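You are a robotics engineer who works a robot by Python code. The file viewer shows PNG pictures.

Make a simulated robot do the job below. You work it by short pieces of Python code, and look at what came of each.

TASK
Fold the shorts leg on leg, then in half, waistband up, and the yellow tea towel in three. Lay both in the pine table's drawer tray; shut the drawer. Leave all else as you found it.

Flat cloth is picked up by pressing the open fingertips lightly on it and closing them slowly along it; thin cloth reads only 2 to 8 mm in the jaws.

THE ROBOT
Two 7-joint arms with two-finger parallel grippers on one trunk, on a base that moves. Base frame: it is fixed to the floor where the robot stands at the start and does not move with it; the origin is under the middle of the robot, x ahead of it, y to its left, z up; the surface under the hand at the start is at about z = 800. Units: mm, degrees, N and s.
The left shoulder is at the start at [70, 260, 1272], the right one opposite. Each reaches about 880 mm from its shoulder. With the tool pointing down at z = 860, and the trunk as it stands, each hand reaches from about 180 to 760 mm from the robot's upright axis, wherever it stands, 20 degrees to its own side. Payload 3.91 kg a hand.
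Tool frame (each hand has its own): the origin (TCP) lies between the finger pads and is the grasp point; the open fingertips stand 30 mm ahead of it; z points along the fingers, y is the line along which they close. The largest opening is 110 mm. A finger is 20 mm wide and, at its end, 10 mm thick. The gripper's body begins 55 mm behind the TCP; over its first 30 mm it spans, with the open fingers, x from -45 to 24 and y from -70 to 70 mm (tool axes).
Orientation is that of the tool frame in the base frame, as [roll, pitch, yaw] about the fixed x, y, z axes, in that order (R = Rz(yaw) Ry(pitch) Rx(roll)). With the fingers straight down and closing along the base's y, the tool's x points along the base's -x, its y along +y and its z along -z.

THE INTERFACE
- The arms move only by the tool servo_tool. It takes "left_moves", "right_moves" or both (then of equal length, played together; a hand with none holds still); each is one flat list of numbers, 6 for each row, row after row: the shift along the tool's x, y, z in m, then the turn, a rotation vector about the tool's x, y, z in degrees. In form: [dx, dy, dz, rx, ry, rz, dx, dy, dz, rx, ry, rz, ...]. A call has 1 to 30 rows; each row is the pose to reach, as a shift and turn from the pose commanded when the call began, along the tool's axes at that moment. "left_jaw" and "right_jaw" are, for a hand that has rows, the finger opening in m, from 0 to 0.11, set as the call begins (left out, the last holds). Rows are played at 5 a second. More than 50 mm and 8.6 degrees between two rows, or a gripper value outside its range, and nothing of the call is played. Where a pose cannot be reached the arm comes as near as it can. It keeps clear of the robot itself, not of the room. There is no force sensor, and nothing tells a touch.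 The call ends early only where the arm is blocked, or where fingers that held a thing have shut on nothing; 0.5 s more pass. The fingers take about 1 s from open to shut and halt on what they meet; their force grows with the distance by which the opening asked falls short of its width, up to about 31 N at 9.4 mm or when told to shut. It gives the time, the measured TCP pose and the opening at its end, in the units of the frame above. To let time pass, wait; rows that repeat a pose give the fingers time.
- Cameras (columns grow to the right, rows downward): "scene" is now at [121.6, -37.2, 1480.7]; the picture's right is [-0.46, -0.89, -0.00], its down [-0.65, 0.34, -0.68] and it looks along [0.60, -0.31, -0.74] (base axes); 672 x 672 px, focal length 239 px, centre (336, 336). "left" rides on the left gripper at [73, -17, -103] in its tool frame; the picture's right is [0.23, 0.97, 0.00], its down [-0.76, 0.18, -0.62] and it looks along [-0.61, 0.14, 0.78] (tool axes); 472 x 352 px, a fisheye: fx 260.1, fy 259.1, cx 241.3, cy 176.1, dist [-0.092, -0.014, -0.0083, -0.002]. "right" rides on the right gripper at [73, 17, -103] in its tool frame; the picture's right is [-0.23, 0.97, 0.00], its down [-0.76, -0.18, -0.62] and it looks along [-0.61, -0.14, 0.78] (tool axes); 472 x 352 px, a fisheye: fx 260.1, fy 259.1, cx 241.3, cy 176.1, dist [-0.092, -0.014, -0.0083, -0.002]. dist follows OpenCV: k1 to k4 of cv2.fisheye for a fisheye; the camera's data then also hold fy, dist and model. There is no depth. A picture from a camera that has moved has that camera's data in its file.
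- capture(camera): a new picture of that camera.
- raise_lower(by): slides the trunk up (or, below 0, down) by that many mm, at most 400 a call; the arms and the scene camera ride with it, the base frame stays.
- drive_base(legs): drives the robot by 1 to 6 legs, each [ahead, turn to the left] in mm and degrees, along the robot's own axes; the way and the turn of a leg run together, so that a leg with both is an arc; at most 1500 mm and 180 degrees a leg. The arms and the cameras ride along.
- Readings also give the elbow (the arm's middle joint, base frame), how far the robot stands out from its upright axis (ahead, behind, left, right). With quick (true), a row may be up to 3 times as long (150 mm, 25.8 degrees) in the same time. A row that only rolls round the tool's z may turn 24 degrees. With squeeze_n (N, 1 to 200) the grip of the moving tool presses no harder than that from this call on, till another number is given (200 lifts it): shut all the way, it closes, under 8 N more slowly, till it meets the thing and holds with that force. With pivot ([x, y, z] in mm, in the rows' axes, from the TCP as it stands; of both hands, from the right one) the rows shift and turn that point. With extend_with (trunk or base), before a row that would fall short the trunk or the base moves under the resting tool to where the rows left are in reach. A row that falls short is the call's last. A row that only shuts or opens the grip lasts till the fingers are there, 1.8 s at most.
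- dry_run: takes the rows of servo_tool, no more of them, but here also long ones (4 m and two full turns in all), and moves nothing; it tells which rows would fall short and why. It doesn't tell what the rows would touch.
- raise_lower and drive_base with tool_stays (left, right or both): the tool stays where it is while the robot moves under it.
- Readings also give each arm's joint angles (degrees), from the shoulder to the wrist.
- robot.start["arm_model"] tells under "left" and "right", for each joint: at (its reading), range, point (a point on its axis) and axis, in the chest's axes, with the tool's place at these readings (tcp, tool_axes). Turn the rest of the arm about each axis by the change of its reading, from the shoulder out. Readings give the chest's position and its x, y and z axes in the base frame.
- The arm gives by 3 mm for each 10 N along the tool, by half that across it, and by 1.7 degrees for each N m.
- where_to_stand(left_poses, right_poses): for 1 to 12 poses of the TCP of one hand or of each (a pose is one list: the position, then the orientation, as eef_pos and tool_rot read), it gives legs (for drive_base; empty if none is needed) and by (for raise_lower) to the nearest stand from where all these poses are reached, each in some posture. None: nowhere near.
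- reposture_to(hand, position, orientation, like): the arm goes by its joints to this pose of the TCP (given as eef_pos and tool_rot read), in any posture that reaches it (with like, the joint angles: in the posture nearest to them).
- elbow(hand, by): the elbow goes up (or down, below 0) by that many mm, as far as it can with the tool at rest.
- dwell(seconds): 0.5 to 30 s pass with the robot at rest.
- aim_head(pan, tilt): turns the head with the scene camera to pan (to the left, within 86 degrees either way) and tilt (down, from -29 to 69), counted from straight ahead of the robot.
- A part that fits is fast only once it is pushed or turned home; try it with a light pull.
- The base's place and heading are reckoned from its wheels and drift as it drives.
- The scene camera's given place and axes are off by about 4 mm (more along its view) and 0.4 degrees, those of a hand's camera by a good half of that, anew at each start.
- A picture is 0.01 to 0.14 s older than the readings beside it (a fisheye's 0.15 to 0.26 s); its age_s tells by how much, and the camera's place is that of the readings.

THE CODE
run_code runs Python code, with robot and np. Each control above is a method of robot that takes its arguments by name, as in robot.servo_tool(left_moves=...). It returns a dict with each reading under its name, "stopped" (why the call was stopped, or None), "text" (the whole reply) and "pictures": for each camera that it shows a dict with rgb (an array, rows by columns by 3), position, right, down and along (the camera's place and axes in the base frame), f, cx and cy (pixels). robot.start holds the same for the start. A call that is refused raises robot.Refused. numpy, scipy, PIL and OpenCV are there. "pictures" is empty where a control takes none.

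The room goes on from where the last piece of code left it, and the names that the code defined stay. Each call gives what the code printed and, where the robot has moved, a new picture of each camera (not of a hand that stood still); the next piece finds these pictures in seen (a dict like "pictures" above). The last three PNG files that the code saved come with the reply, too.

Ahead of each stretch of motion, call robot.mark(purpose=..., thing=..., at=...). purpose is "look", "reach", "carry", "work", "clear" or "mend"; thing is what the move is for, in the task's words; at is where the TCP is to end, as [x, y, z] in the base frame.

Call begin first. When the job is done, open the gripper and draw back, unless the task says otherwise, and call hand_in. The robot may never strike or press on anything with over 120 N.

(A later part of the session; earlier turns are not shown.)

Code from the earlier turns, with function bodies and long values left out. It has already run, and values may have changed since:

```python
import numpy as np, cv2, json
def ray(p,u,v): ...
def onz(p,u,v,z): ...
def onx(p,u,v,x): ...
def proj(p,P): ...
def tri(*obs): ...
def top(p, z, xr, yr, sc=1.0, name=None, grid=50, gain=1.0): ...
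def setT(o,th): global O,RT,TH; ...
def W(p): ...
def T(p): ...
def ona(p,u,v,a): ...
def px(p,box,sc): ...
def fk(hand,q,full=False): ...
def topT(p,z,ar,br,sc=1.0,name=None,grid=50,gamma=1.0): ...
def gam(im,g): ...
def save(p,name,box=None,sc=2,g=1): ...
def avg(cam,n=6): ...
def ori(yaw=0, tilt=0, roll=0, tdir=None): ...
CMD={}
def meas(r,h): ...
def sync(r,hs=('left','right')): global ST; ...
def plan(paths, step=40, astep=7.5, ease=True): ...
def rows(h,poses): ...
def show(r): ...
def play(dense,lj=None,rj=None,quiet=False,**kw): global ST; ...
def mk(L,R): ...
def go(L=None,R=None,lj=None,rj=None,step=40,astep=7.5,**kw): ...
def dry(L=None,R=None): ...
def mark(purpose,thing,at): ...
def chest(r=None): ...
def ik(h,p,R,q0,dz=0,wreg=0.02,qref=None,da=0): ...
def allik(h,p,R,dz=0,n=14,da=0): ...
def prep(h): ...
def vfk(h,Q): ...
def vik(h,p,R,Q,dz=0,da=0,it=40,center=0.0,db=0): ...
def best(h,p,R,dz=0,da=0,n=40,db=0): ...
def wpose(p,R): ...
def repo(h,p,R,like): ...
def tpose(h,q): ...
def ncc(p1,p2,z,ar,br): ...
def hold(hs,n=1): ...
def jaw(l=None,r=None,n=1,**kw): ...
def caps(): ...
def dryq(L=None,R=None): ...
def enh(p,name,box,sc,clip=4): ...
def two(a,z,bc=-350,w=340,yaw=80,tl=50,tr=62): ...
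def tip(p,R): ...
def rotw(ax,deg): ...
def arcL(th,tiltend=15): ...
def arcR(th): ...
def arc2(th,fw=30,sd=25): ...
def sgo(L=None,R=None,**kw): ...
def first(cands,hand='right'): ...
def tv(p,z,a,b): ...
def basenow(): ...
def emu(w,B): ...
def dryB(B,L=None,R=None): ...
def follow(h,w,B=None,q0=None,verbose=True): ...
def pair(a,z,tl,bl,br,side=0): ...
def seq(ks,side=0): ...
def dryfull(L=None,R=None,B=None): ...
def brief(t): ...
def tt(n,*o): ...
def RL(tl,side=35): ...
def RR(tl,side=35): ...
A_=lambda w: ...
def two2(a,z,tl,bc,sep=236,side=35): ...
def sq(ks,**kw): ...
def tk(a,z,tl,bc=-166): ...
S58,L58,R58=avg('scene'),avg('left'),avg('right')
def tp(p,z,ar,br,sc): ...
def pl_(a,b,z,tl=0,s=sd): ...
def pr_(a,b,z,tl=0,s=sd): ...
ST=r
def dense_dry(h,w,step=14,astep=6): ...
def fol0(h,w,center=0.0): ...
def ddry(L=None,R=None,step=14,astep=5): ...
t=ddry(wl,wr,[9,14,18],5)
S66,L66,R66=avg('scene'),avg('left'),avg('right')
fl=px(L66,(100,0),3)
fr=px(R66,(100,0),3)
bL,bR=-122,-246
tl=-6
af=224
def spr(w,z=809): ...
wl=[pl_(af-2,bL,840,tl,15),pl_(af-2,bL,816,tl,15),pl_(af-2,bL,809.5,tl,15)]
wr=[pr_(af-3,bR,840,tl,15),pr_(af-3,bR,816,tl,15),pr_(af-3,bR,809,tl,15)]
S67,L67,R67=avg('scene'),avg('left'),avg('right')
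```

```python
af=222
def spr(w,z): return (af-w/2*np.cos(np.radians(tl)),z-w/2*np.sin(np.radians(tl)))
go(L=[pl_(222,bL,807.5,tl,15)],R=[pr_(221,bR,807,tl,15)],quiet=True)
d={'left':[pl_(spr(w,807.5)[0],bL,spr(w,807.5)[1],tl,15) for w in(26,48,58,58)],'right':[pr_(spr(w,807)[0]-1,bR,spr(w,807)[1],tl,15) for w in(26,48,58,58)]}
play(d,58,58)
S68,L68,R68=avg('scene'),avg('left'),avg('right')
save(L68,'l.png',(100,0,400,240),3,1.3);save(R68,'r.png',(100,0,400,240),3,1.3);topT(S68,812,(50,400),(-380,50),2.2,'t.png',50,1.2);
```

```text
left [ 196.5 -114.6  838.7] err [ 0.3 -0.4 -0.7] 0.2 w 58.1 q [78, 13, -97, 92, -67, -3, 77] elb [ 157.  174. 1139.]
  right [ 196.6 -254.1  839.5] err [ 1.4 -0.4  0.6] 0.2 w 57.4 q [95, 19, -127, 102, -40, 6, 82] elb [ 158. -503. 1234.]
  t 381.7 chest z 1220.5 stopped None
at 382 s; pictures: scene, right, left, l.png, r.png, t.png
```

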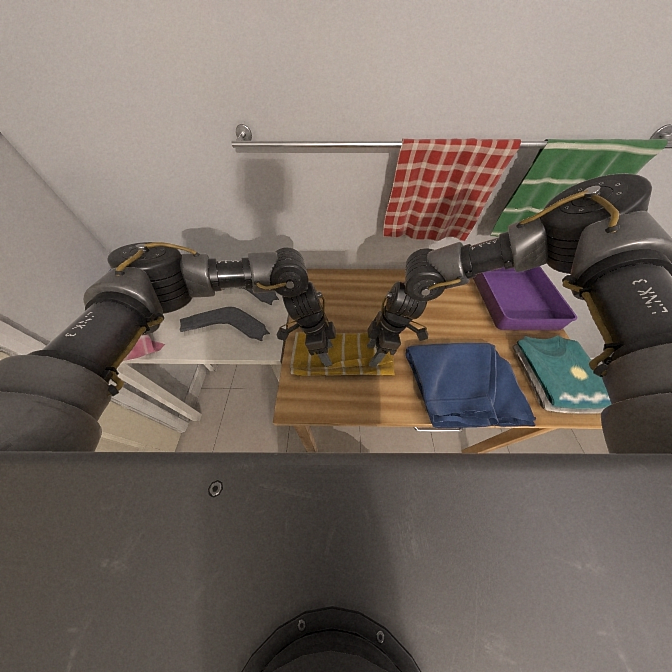

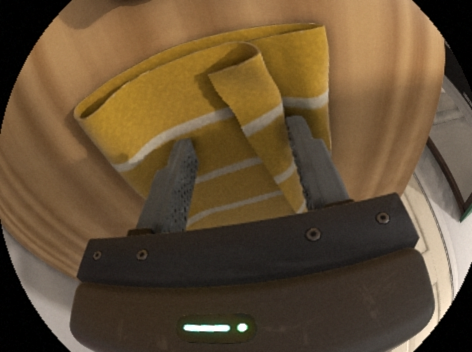

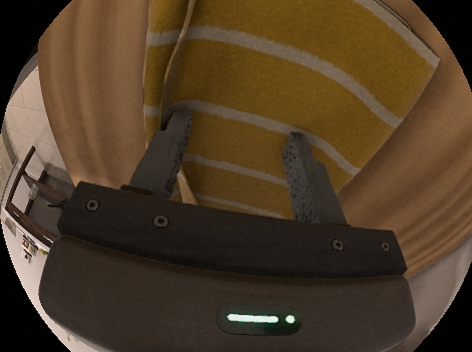

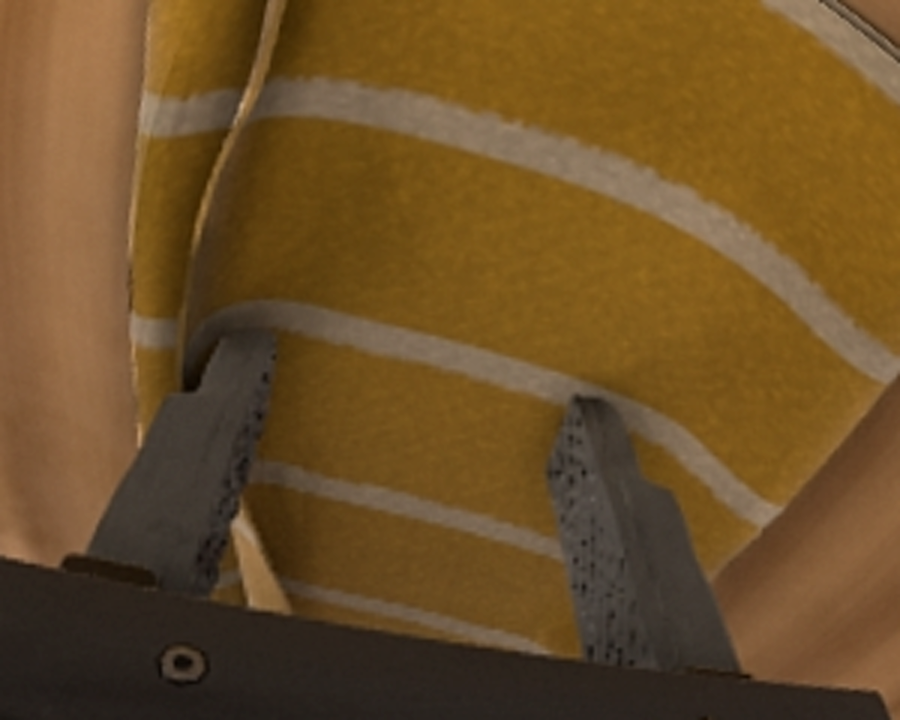

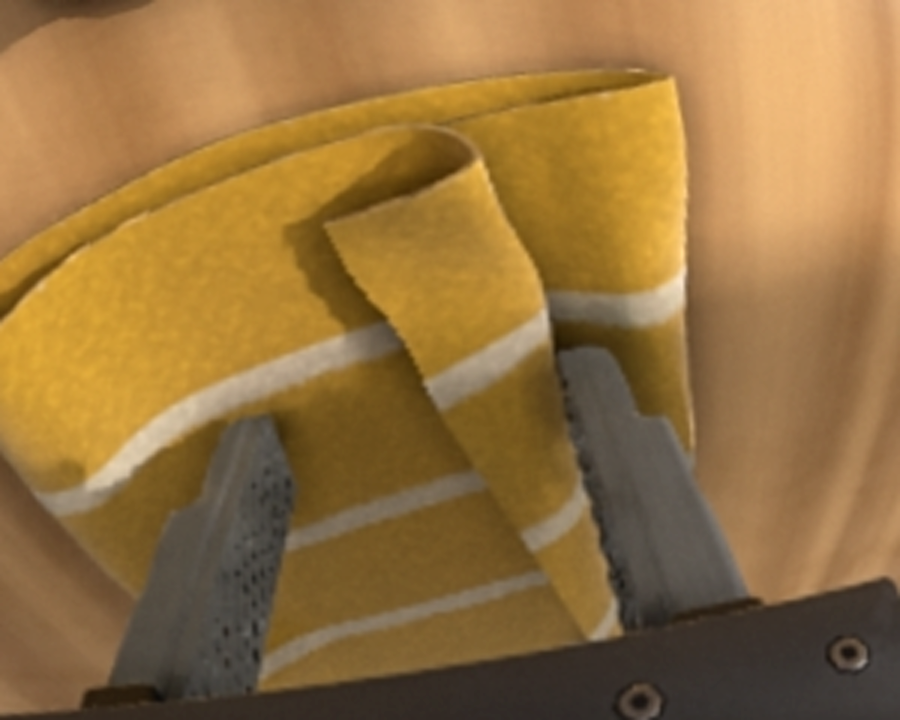

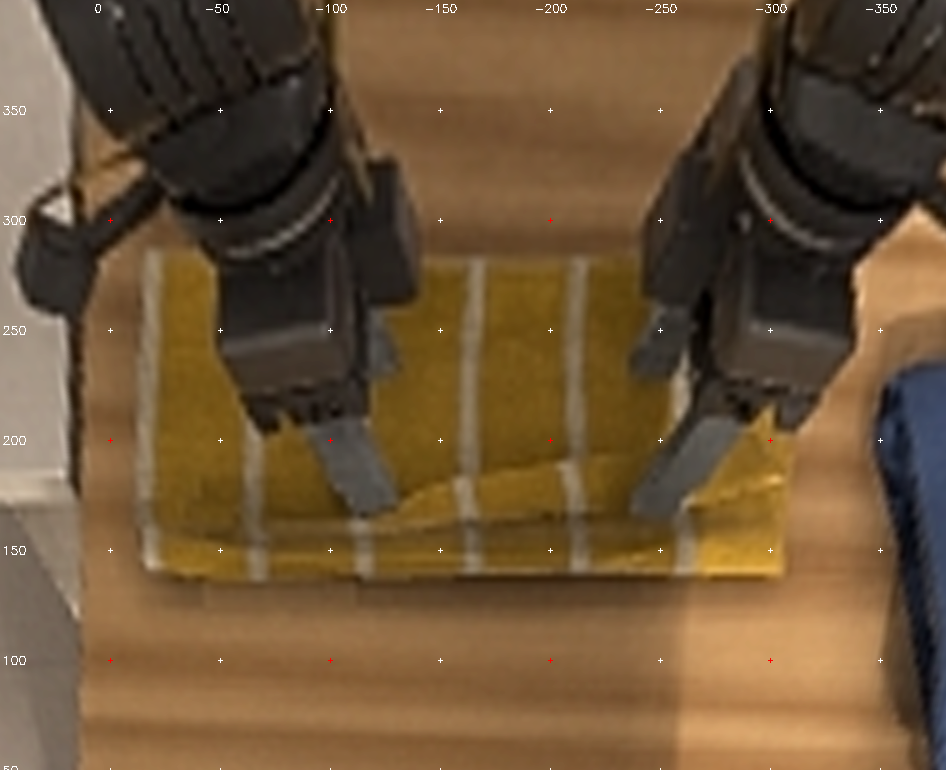

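```python
tl=-2;bR=-250
sgo(R=[pr_(196,-246,842,-5,15)],step=17,quiet=True)
sgo(R=[pr_(224,bR,838,tl,10),pr_(226,bR,815,tl,10),pr_(226,bR,806,tl,10)],rj=0,step=[12,12,5],quiet=True)
R69=avg('right');save(R69,'r0.png',(100,0,400,240),3,1.3)
af=226
play({'right':[pr_(af-w/2,bR,806+w/2*0.035,tl,10) for w in(26,38,40)]},None,40)
S69,L69,R69=avg('scene'),avg('left'),avg('right')
save(R69,'r.png',(100,0,400,240),3,1.3);topT(S69,812,(50,400),(-380,50),2.2,'t.png',50,1.2);
```

```text
left [ 196.4 -114.6  838.9] err [ 0.2 -0.4 -0.5] 0.2 w 58.1 q [78, 13, -97, 92, -67, -3, 77] elb [ 157.  175. 1139.]
  right [ 208.  -255.7  837. ] err [ 1.  -0.5  0.8] 0.2 w 39.9 q [94, 17, -125, 101, -47, 2, 82] elb [ 161. -489. 1230.]
  t 385.6 chest z 1219.8 stopped None
at 386 s; pictures: scene, right, r0.png, r.png, t.png
```

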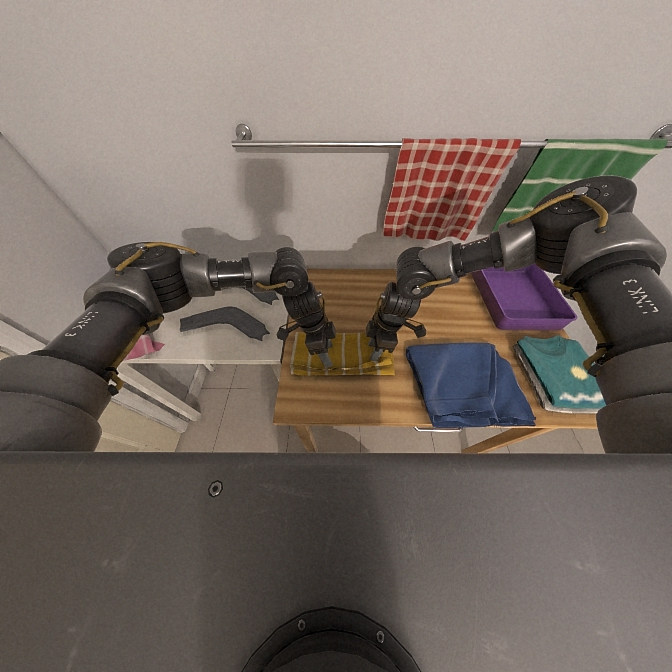

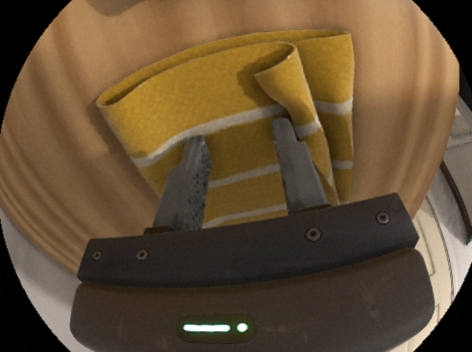

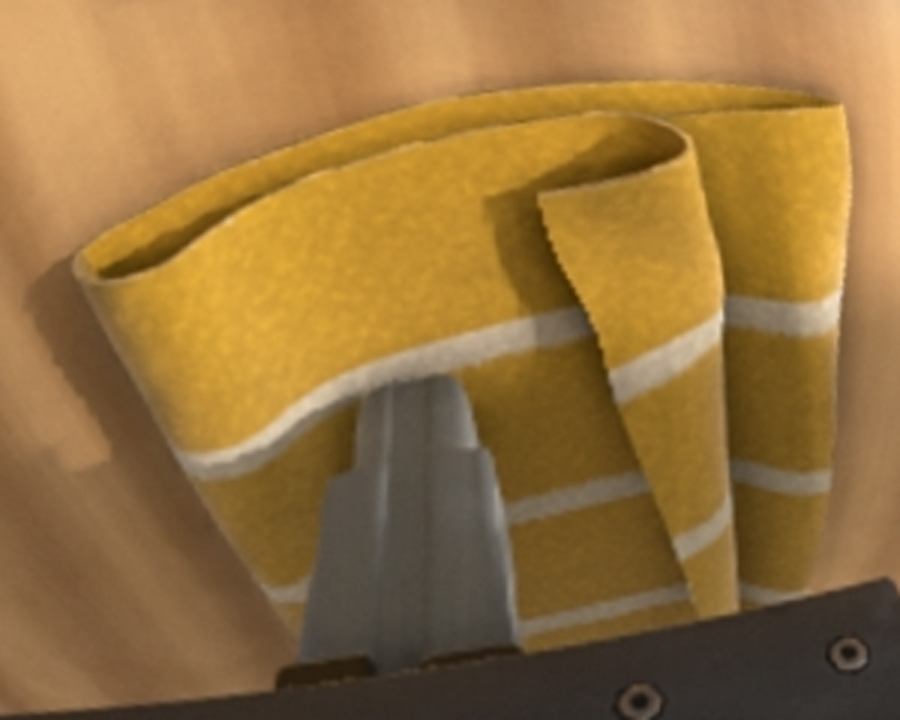

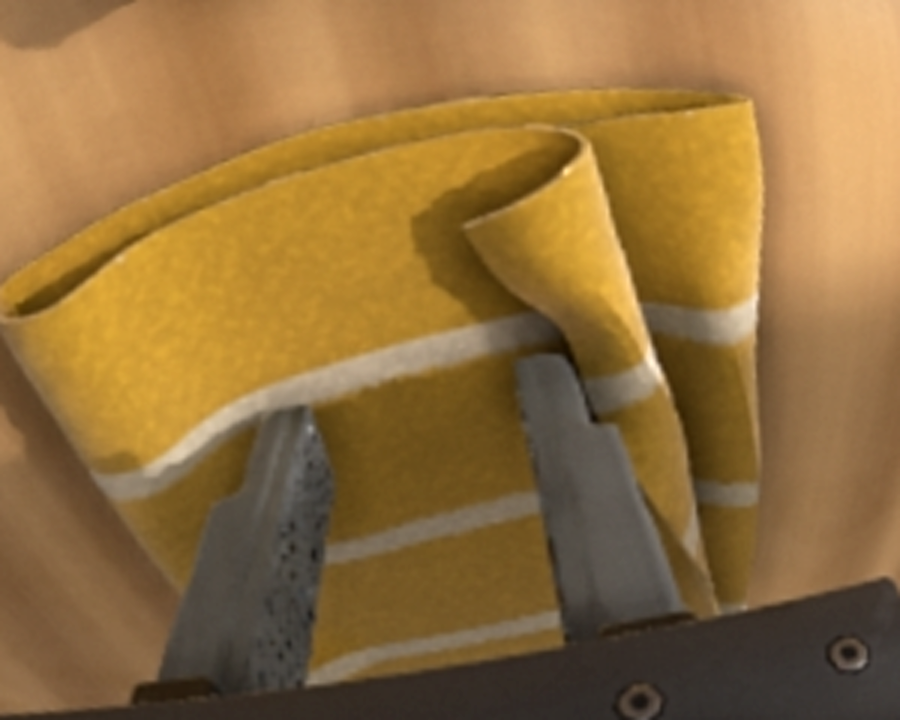

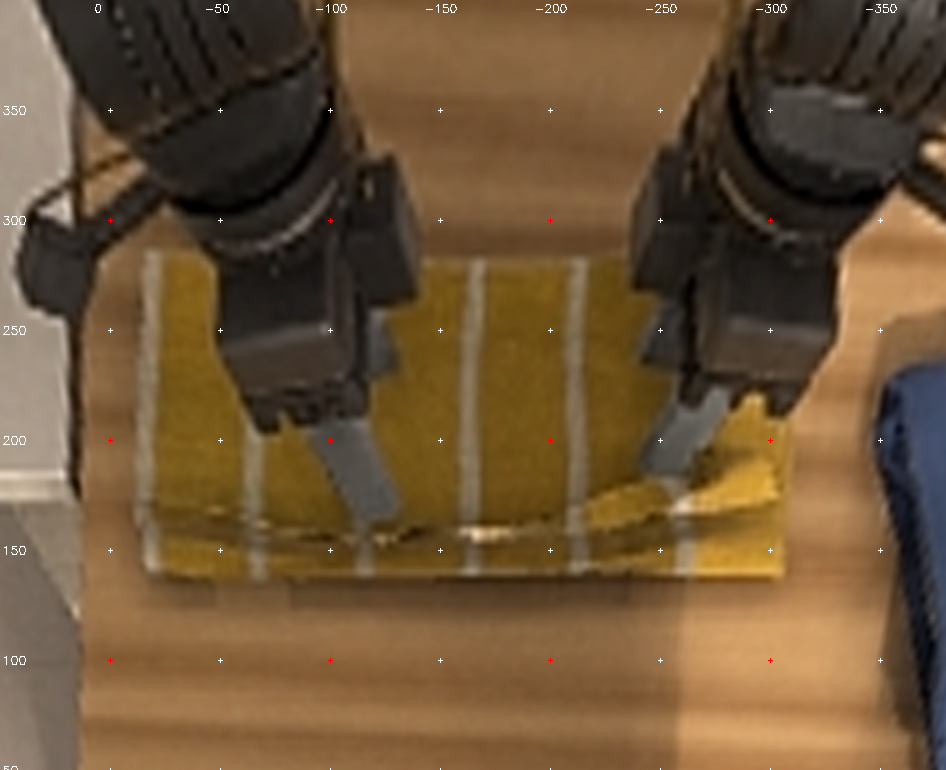

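```python
def sp(f,af,b,z,w,tl,s): return f(af-w/2*np.cos(np.radians(tl)),b,z-w/2*np.sin(np.radians(tl)),tl,s)
d={'left':[sp(pl_,222,bL,807.5,w,t,15) for w,t in((72,-6.5),(78,-7),(78,-7))],'right':[sp(pr_,225,bR,806.5,w,t,10) for w,t in((64,-4.5),(80,-7),(80,-7))]}
play(d,78,80)
S70,L70,R70=avg('scene'),avg('left'),avg('right')
save(L70,'l.png',(80,0,400,240),3,1.3);save(R70,'r.png',(100,0,400,240),3,1.3);topT(S70,812,(50,400),(-380,50),2.2,'t.png',50,1.2);
```

```text
left [ 187.  -114.8  840.7] err [ 0.2 -0.5 -0.3] 0.2 w 78.3 q [78, 14, -97, 94, -68, -3, 79] elb [ 157.  177. 1138.]
  right [ 189.7 -255.7  841.5] err [ 0.8 -0.5  0.8] 0.2 w 80.2 q [94, 17, -124, 102, -48, 6, 84] elb [ 161. -491. 1230.]
  t 386.5 chest z 1219.8 stopped None
at 387 s; pictures: scene, right, left, l.png, r.png, t.png
```

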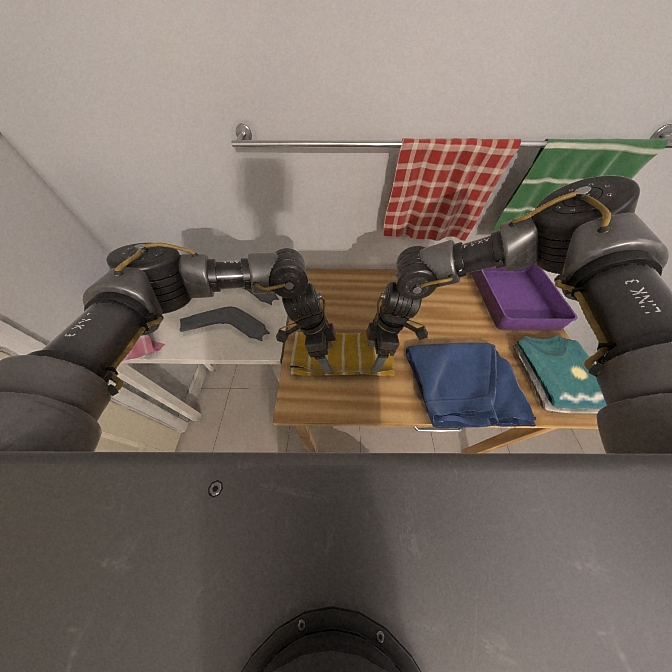

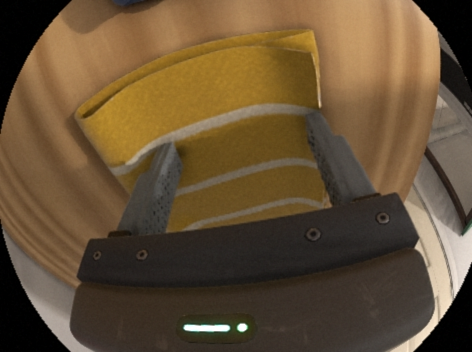

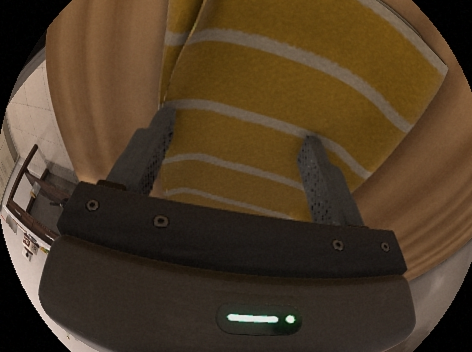

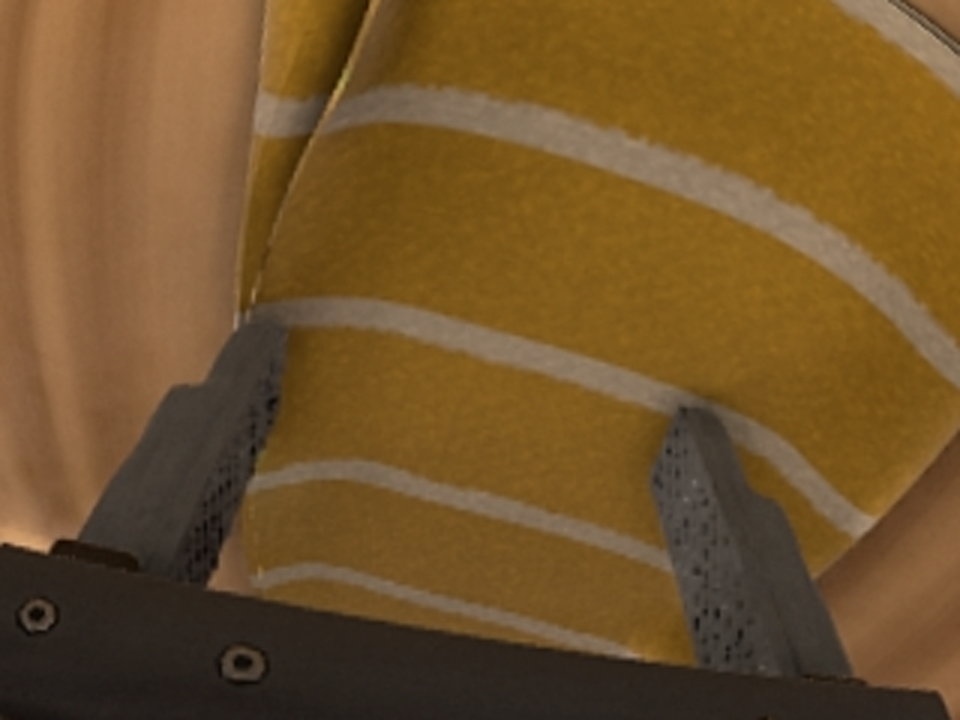

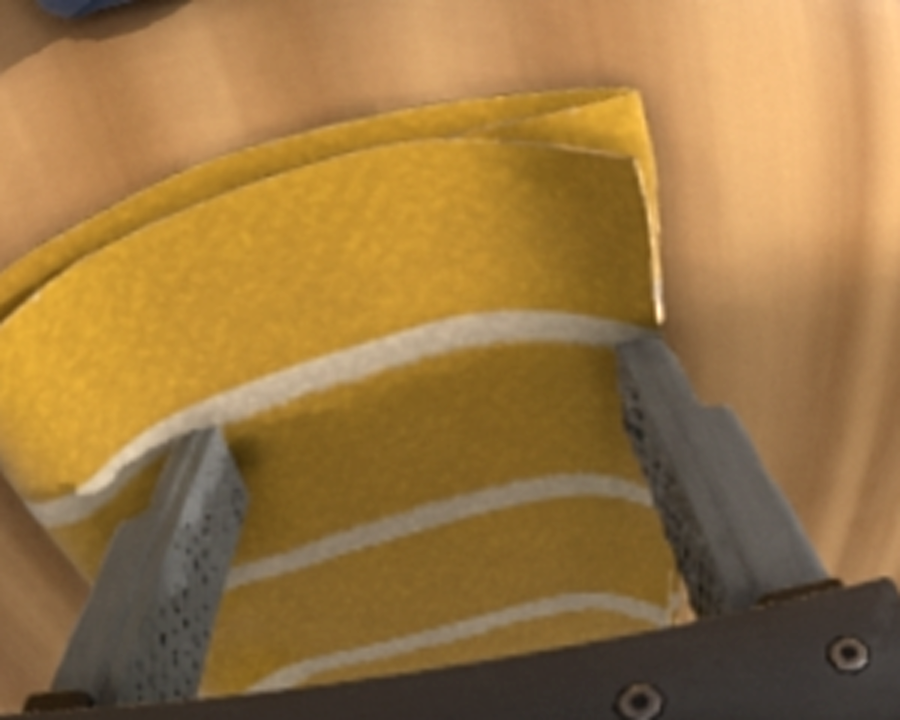

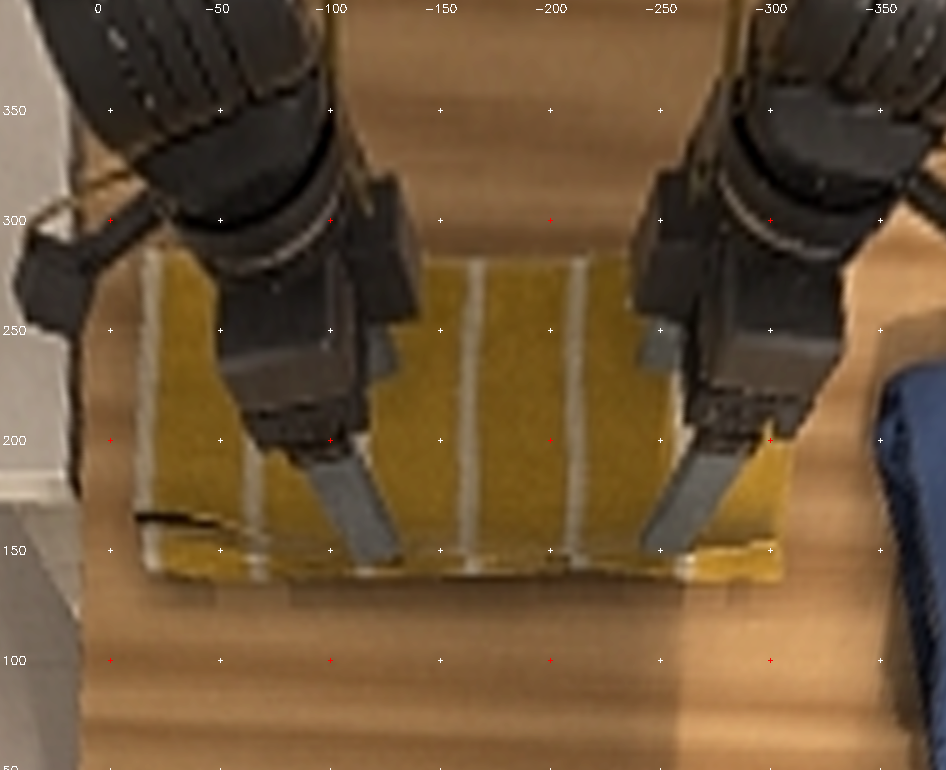

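```python
mark('clear','yellow tea towel',[185,-185,920])
sgo(L=[pl_(181,bL,835,-7,15),pl_(185,-70,905,5,22)],R=[pr_(183,bR,835,-7,10),pr_(185,-320,915,10,25)],step=[12,30],quiet=True)
S71,L71,R71=avg('scene'),avg('left'),avg('right')
topT(S71,812,(50,400),(-380,50),2.2,'t.png',50,1.2);save(R71,'r.png',None,2,1.3)
mark('reach','drawer',[-20,-424,730])
r=robot.drive_base(legs=[[-322,0]]);sync(r);show(r);print(basenow(),r['stands out'])
S72=avg('scene',8);save(S72,'a.png',(250,230,550,450),3.4,1.3)
```

```text
left [-146.8  -59.7  934.1] err [0. 0. 0.] 0.0 w 78.3 q [84, 29, -90, 117, -68, -10, 84] elb [-191.  272. 1183.]
  right [-148.6 -333.8  943.7] err [0. 0. 0.] 0.0 w 80.2 q [104, 45, -121, 125, -40, -7, 73] elb [-251. -651. 1275.]
  t 390.8 chest z 1220.7 stopped None
(np.float64(-603.4779937247362), np.float64(-145.6735771853198), np.float64(0.07884399597421421), 1220.7) [510.0, 280.0, 480.0, 590.0]
at 391 s; pictures: scene, right, left, t.png, r.png, a.png
```

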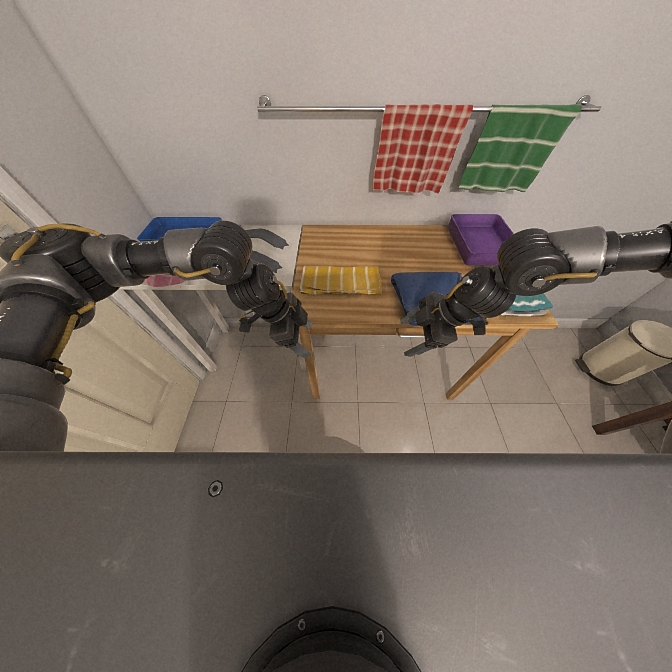

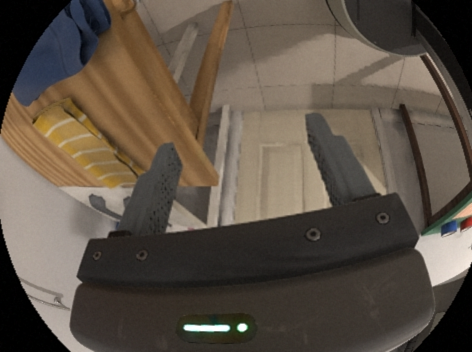

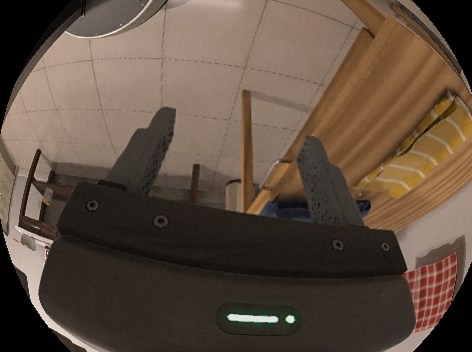

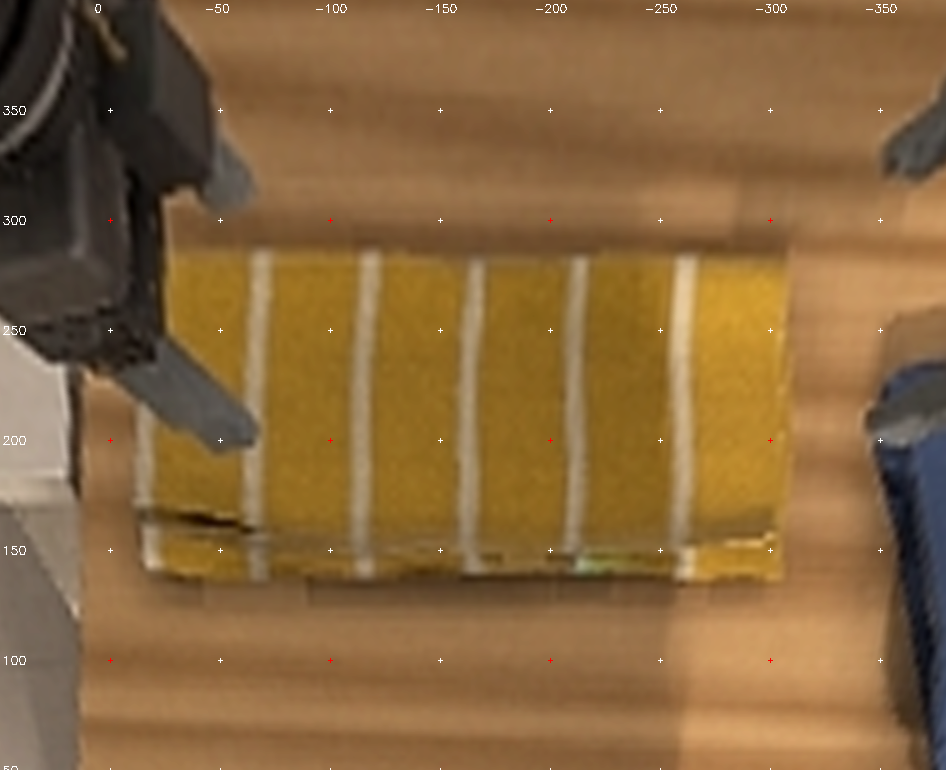

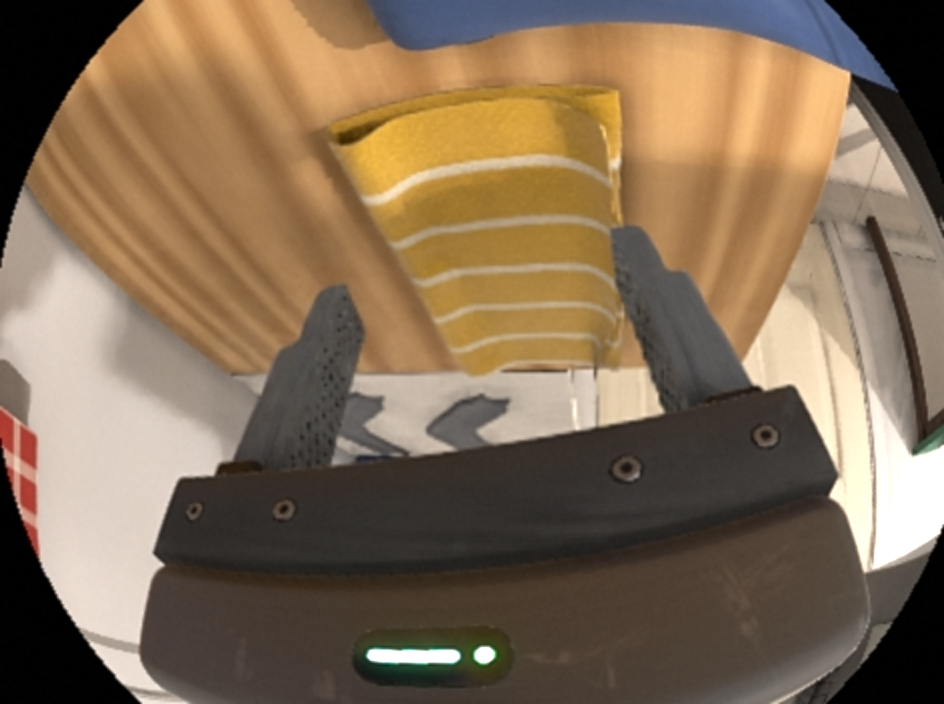

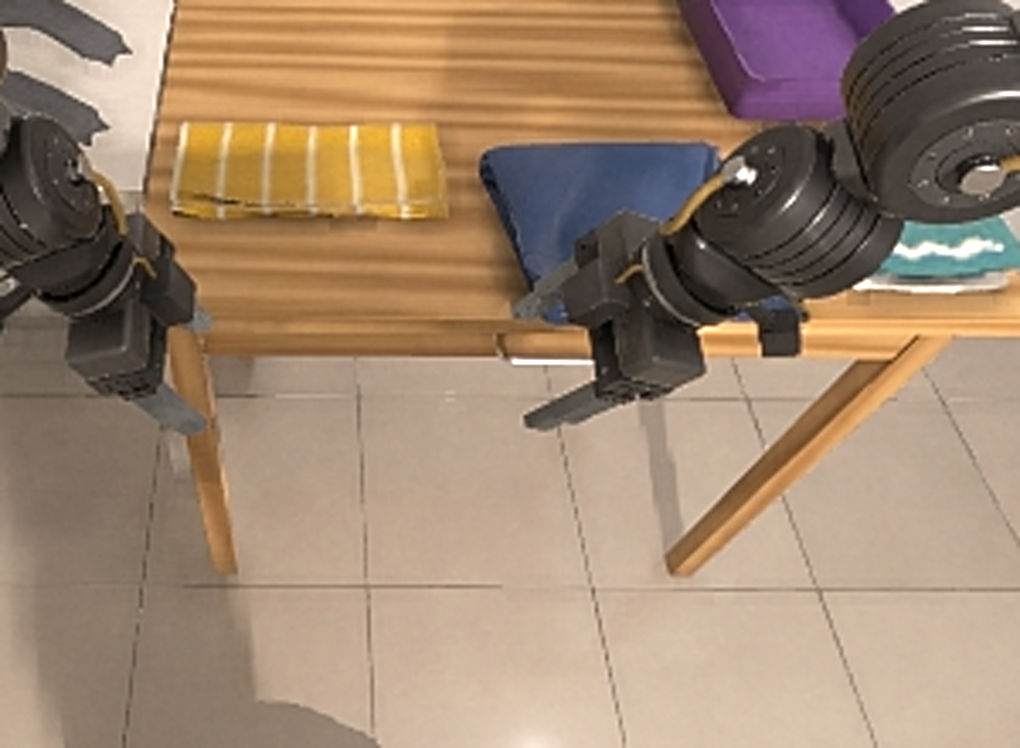

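```python
for tl,s in((70,0),(70,15),(85,0),(85,15),(60,15),(70,25)):
    w=[([-130,-400,850],RR(35,25)),([-90,-425,765],RR(tl,s)),([0,-425,730],RR(tl,s)),([-100,-425,730],RR(tl,s)),([-200,-425,730],RR(tl,s)),([-270,-425,730],RR(tl,s)),([-330,-425,730],RR(tl,s))]
    print(tl,s,brief(dryfull(R=w)),fol0('right',w,0.1))
fs=px(S72,(250,230),3.4)
tt('handle left end',fs(513,361),tv(S58,801,(480-878/1.8),80-765/1.8))
```

```text
70 0 OK ('min elbow z 913 margin 18 err 0', [-26, 38, -57, 112, 61, -6, -72])
70 15 OK ('min elbow z 956 margin 18 err 0', [-16, 50, -74, 111, 59, -2, -58])
85 0 OK ('min elbow z 886 margin 18 err 0', [-30, 30, -49, 101, 59, 16, -67])
85 15 OK ('min elbow z 921 margin 18 err 0', [-22, 42, -62, 99, 59, 18, -58])
60 15 OK ('min elbow z 977 margin 18 err 0', [-10, 54, -79, 117, 57, -14, -56])
70 25 OK ('min elbow z 973 margin 18 err 0', [-10, 56, -79, 108, 54, 4, -50])
handle left end [  13.6 -375.9  711.9] [1.7, 1.7]
at 391 s; pictures: scene
```

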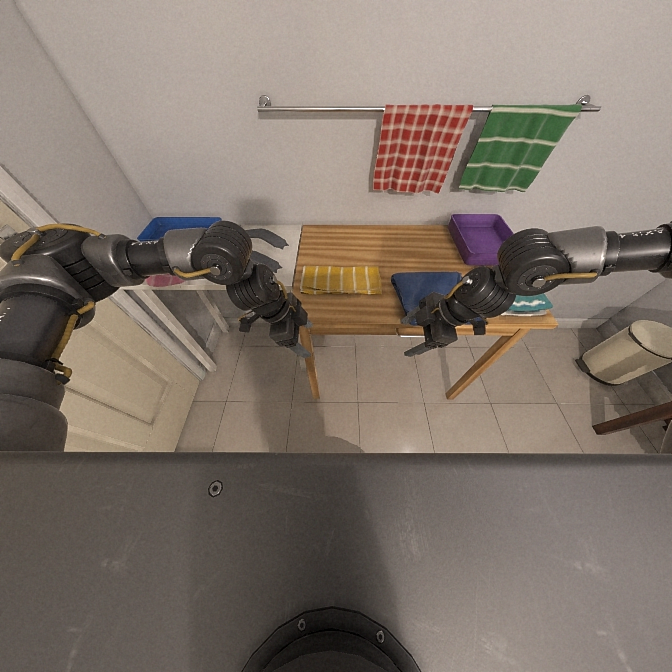

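```python
mark('reach','drawer',[0,-430,725])
w=[([-135,-395,850],RR(38,20)),([-85,-432,752],RR(72,10))]
sgo(R=w,rj=44,step=35)
R73=avg('right',8);S73=avg('scene',6);L73=avg('left',6)
save(R73,'r.png',None,2,1.3);save(S73,'a.png',(350,290,500,400),6,1.3);save(L73,'l.png',(200,100,340,240),5,1.3)
```

```text
left [-144.2  -59.7  932.6] err [ 2.6  0.  -1.5] 0.3 w 78.3 q [84, 29, -90, 117, -68, -10, 84] elb [-190.  271. 1183.]
  right [ -81.4 -430.8  749.9] err [ 3.6  1.2 -2.1] 0.3 w 44.1 q [44, 44, -119, 93, 63, -32, -27] elb [-345. -647.  999.]
  t 393.8 chest z 1220.6 stopped None
at 394 s; pictures: scene, right, r.png, a.png, l.png
```

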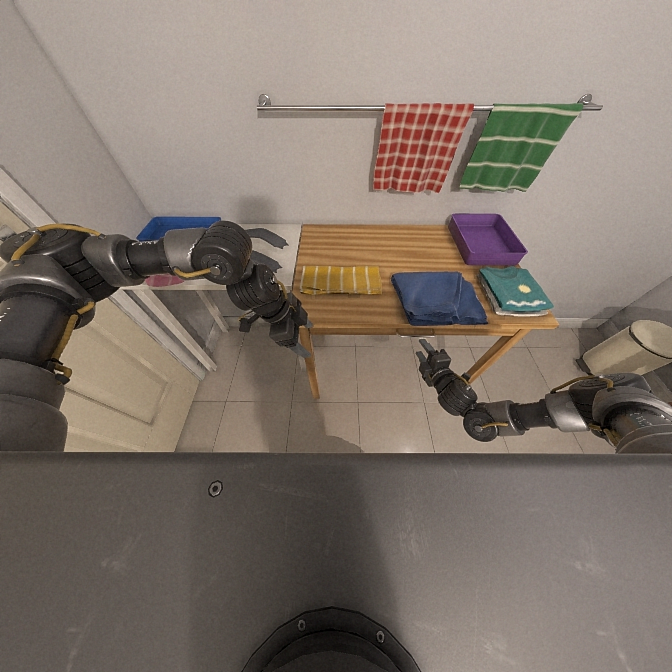

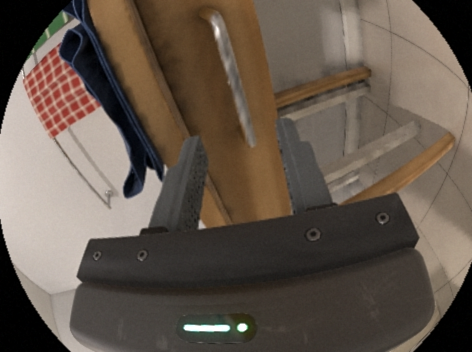

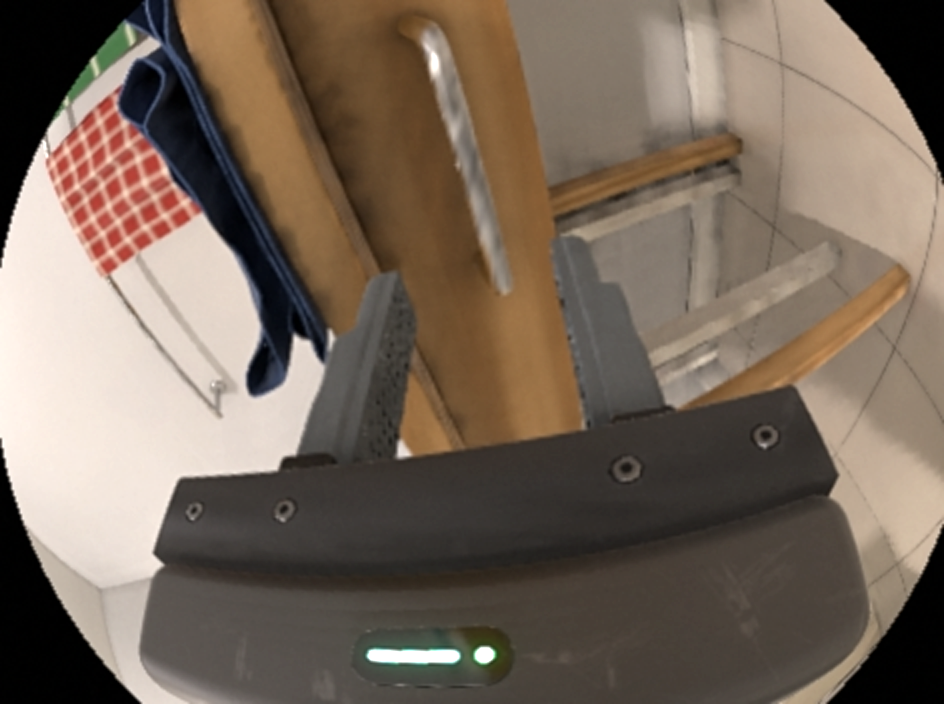

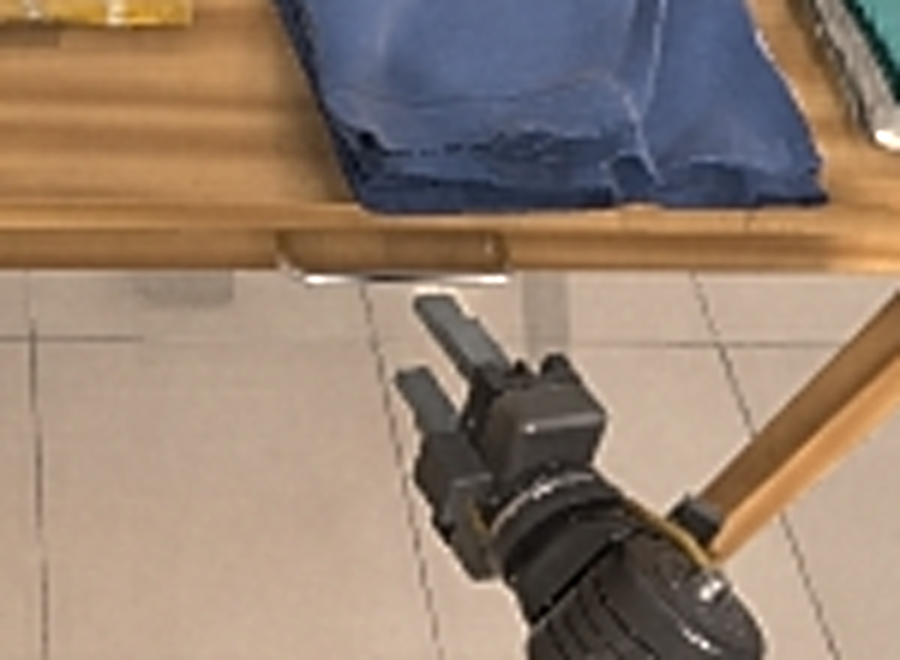

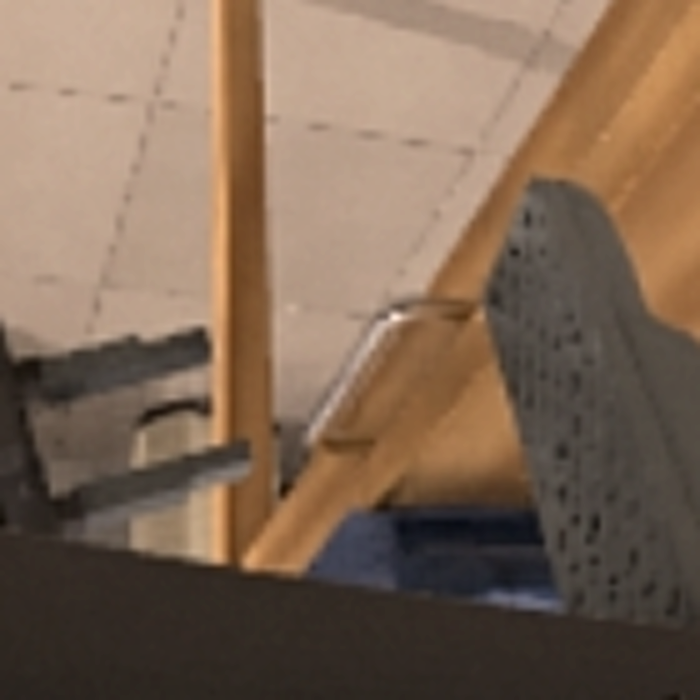

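```python
fs=px(S73,(350,290),6);fr=px(R73,(0,0),2);fl=px(L73,(200,100),5)
tt('left end',fs(305,277),fr(503,287),fl(392,315))
tt('right end',fs(503,279),fr(430,36),fl(316,436))
tt('left end rl',fr(503,287),fl(392,315));tt('right end rl',fr(430,36),fl(316,436))
tt('left post foot',fs(285,240),fr(483,258),fl(470,308))
tt('right post foot',fs(488,240),fr(408,26),fl(372,444))
for n,uv in[('front bottom',(530,130)),('front top',(340,200)),('top lower edge',(320,200)),('top upper edge',(250,190))]:
    print(n,[ona(*fr(*uv),a).round() for a in(5,35)])
```

```text
left end [   1.6 -369.8  725. ] [3.8, 1.1, 3.0]
right end [   3.8 -487.6  722.9] [2.5, 1.8, 3.8]
left end rl [ 3.000e-01 -3.687e+02  7.241e+02] [1.2, 1.2]
right end rl [   2.9 -486.4  722.5] [2.6, 2.6]
left post foot [  33.2 -363.4  722.1] [2.2, 1.8, 3.6]
right post foot [  32.9 -487.9  723.3] [1.3, 2.7, 3.2]
front bottom [array([   5., -437.,  697.]), array([  35., -422.,  686.])]
front top [array([   5., -438.,  774.]), array([  35., -424.,  776.])]
top lower edge [array([   5., -441.,  781.]), array([  35., -428.,  784.])]
top upper edge [array([   5., -458.,  803.]), array([  35., -448.,  810.])]
at 394 s; pictures: none, as the robot has not moved
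```

```python
RH=RR(80,5)
sgo(R=[([-45,-431,732],RH),([-11,-430,726.5],RH)],step=[20,10])
jaw(r=0)
print(meas(ST,'right')[0])
mark('work','drawer',[-191,-430,726])
sgo(R=[([-31,-430,726.5],RH),([-191,-430,726.5],RH)],step=[7,20])
S74=avg('scene',6);R74=avg('right',4)
save(S74,'a.png',(280,280,600,440),3.2,1.3)
```

```text
left [-144.2  -59.8  932.7] err [ 2.6 -0.1 -1.4] 0.3 w 78.3 q [84, 29, -90, 117, -68, -10, 84] elb [-191.  272. 1183.]
  right [  -7.6 -428.7  724.2] err [ 3.4  1.3 -2.3] 0.3 w 44.1 q [41, 33, -113, 69, 62, -29, -18] elb [-327. -584.  960.]
  t 395.7 chest z 1221.5 stopped None
  left [-143.8  -59.8  932.5] err [ 3.  -0.1 -1.6] 0.3 w 78.3 q [84, 29, -90, 117, -68, -10, 84] elb [-191.  272. 1183.]
  right [  -7.6 -428.6  723.8] err [ 3.4  1.4 -2.7] 0.5 w 9.9 q [41, 33, -113, 69, 62, -29, -18] elb [-327. -584.  961.]
  t 397.3 chest z 1221.4 stopped None
[  -7.64696066 -428.56740892  723.8       ]
  left [-142.7  -59.9  931.8] err [ 4.1 -0.2 -2.3] 0.4 w 78.3 q [84, 29, -90, 117, -68, -10, 84] elb [-191.  273. 1183.]
  right [-179.4 -428.4  723.8] err [11.6  1.6 -2.7] 0.3 w 9.9 q [13, 41, -93, 93, 74, -15, -49] elb [-467. -628.  922.]
  t 399.9 chest z 1220.5 stopped None
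time_s: 399.9
left_eef_pos: [200.8, -299.8, 931.8]
left_tool_rot: [174.9, 21.8, 110.4]
left_gripper_width: 78.3
left_joint angles: [83.7, 28.8, -89.8, 117.1, -67.7, -9.6, 84.4]
left_elbow: [31.0, -10.0, 1183.0]
right_eef_pos: [305.5, -655.0, 723.8]
right_tool_rot: [-100.3, 0.9, -63.0]
right_gripper_width: 9.9
right_joint angles: [13.0, 40.9, -93.1, 93.2, 74.4, -14.9, -48.8]
right_elbow: [113.9, -948.0, 922.0]
right joints allow a turn about the tool's z of: [230.0, -120.0]
trunk travel left (down, up): [-731.0, 209.0]
robot x, y, heading: [-193.7, -552.8, 22.2]
stands out: [520.0, 280.0, 480.0, 560.0]
chest position: [-193.6, -551.0, 1220.5]
chest axes: [[0.9263, 0.3769, -0.002], [-0.3769, 0
Traceback (most recent call last):
  File "code133", line 6, in <module>
    sgo(R=[([-31,-430,726.5],RH),([-191,-430,726.5],RH)],step=[7,20])
    ~~~^^^^^^^^^^^^^^^^^^^^^^^^^^^^^^^^^^^^^^^^^^^^^^^^^^^^^^^^^^^^^^
  File "code81", line 5, in sgo
    return go(L=L,R=R,**kw)
  File "code10", line 93, in go
    return play(plan(mk(L,R),step,astep),lj,rj,**kw)
  File "code10", line 84, in play
    show(r);print(r['text'][:700]);sync(r,list(dense));raise RuntimeError('stopped')
                                                       ^^^^^^^^^^^^^^^^^^^^^^^^^^^^^
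RuntimeError: stopped
at 400 s; pictures: scene, right
```

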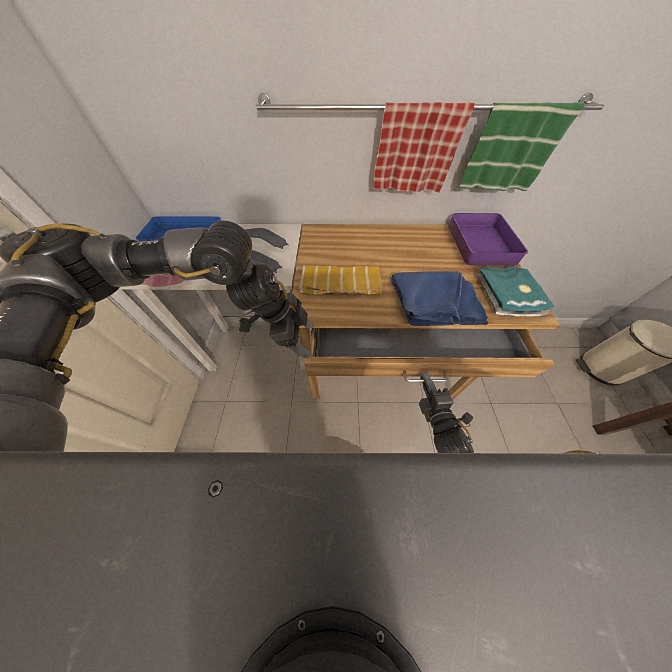

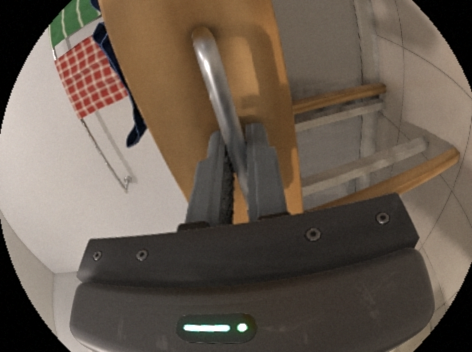

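```python
CMD['right']=(np.array([-187.6,-428.7,724.2]),RH);CMD['left']=(np.array([-144.2,-59.7,932.6]),CMD['left'][1])
print(ST['text'][-500:])
S74=avg('scene',6);L74=avg('left',4)
save(S74,'a.png',(280,280,600,440),3.2,1.3);save(L74,'l.png',None,2,1.3)
print(np.abs(S74['rgb'][215:330,300:560].astype(float)-S73['rgb'][215:330,300:560]).mean())
for p in (S73,S74): print(T(onz(p,557,327,800)).round(),T(onz(p,301,225,800)).round())
```

```text
[-100.3, 0.9, -63.0]
right_gripper_width: 9.9
right_joint angles: [13.0, 40.9, -93.1, 93.2, 74.4, -14.9, -48.8]
right_elbow: [113.9, -948.0, 922.0]
right joints allow a turn about the tool's z of: [230.0, -120.0]
trunk travel left (down, up): [-731.0, 209.0]
robot x, y, heading: [-193.7, -552.8, 22.2]
stands out: [520.0, 280.0, 480.0, 560.0]
chest position: [-193.6, -551.0, 1220.5]
chest axes: [[0.9263, 0.3769, -0.002], [-0.3769, 0.9263, 0.0003], [0.002, 0.0005, 1.0]]
head pan, tilt: [0.0, 55.0]
4.170222965440357
[ -12. -862.  800.] [588.  21. 800.]
[ -12. -860.  800.] [585.  20. 800.]
at 400 s; pictures: a.png, l.png
```

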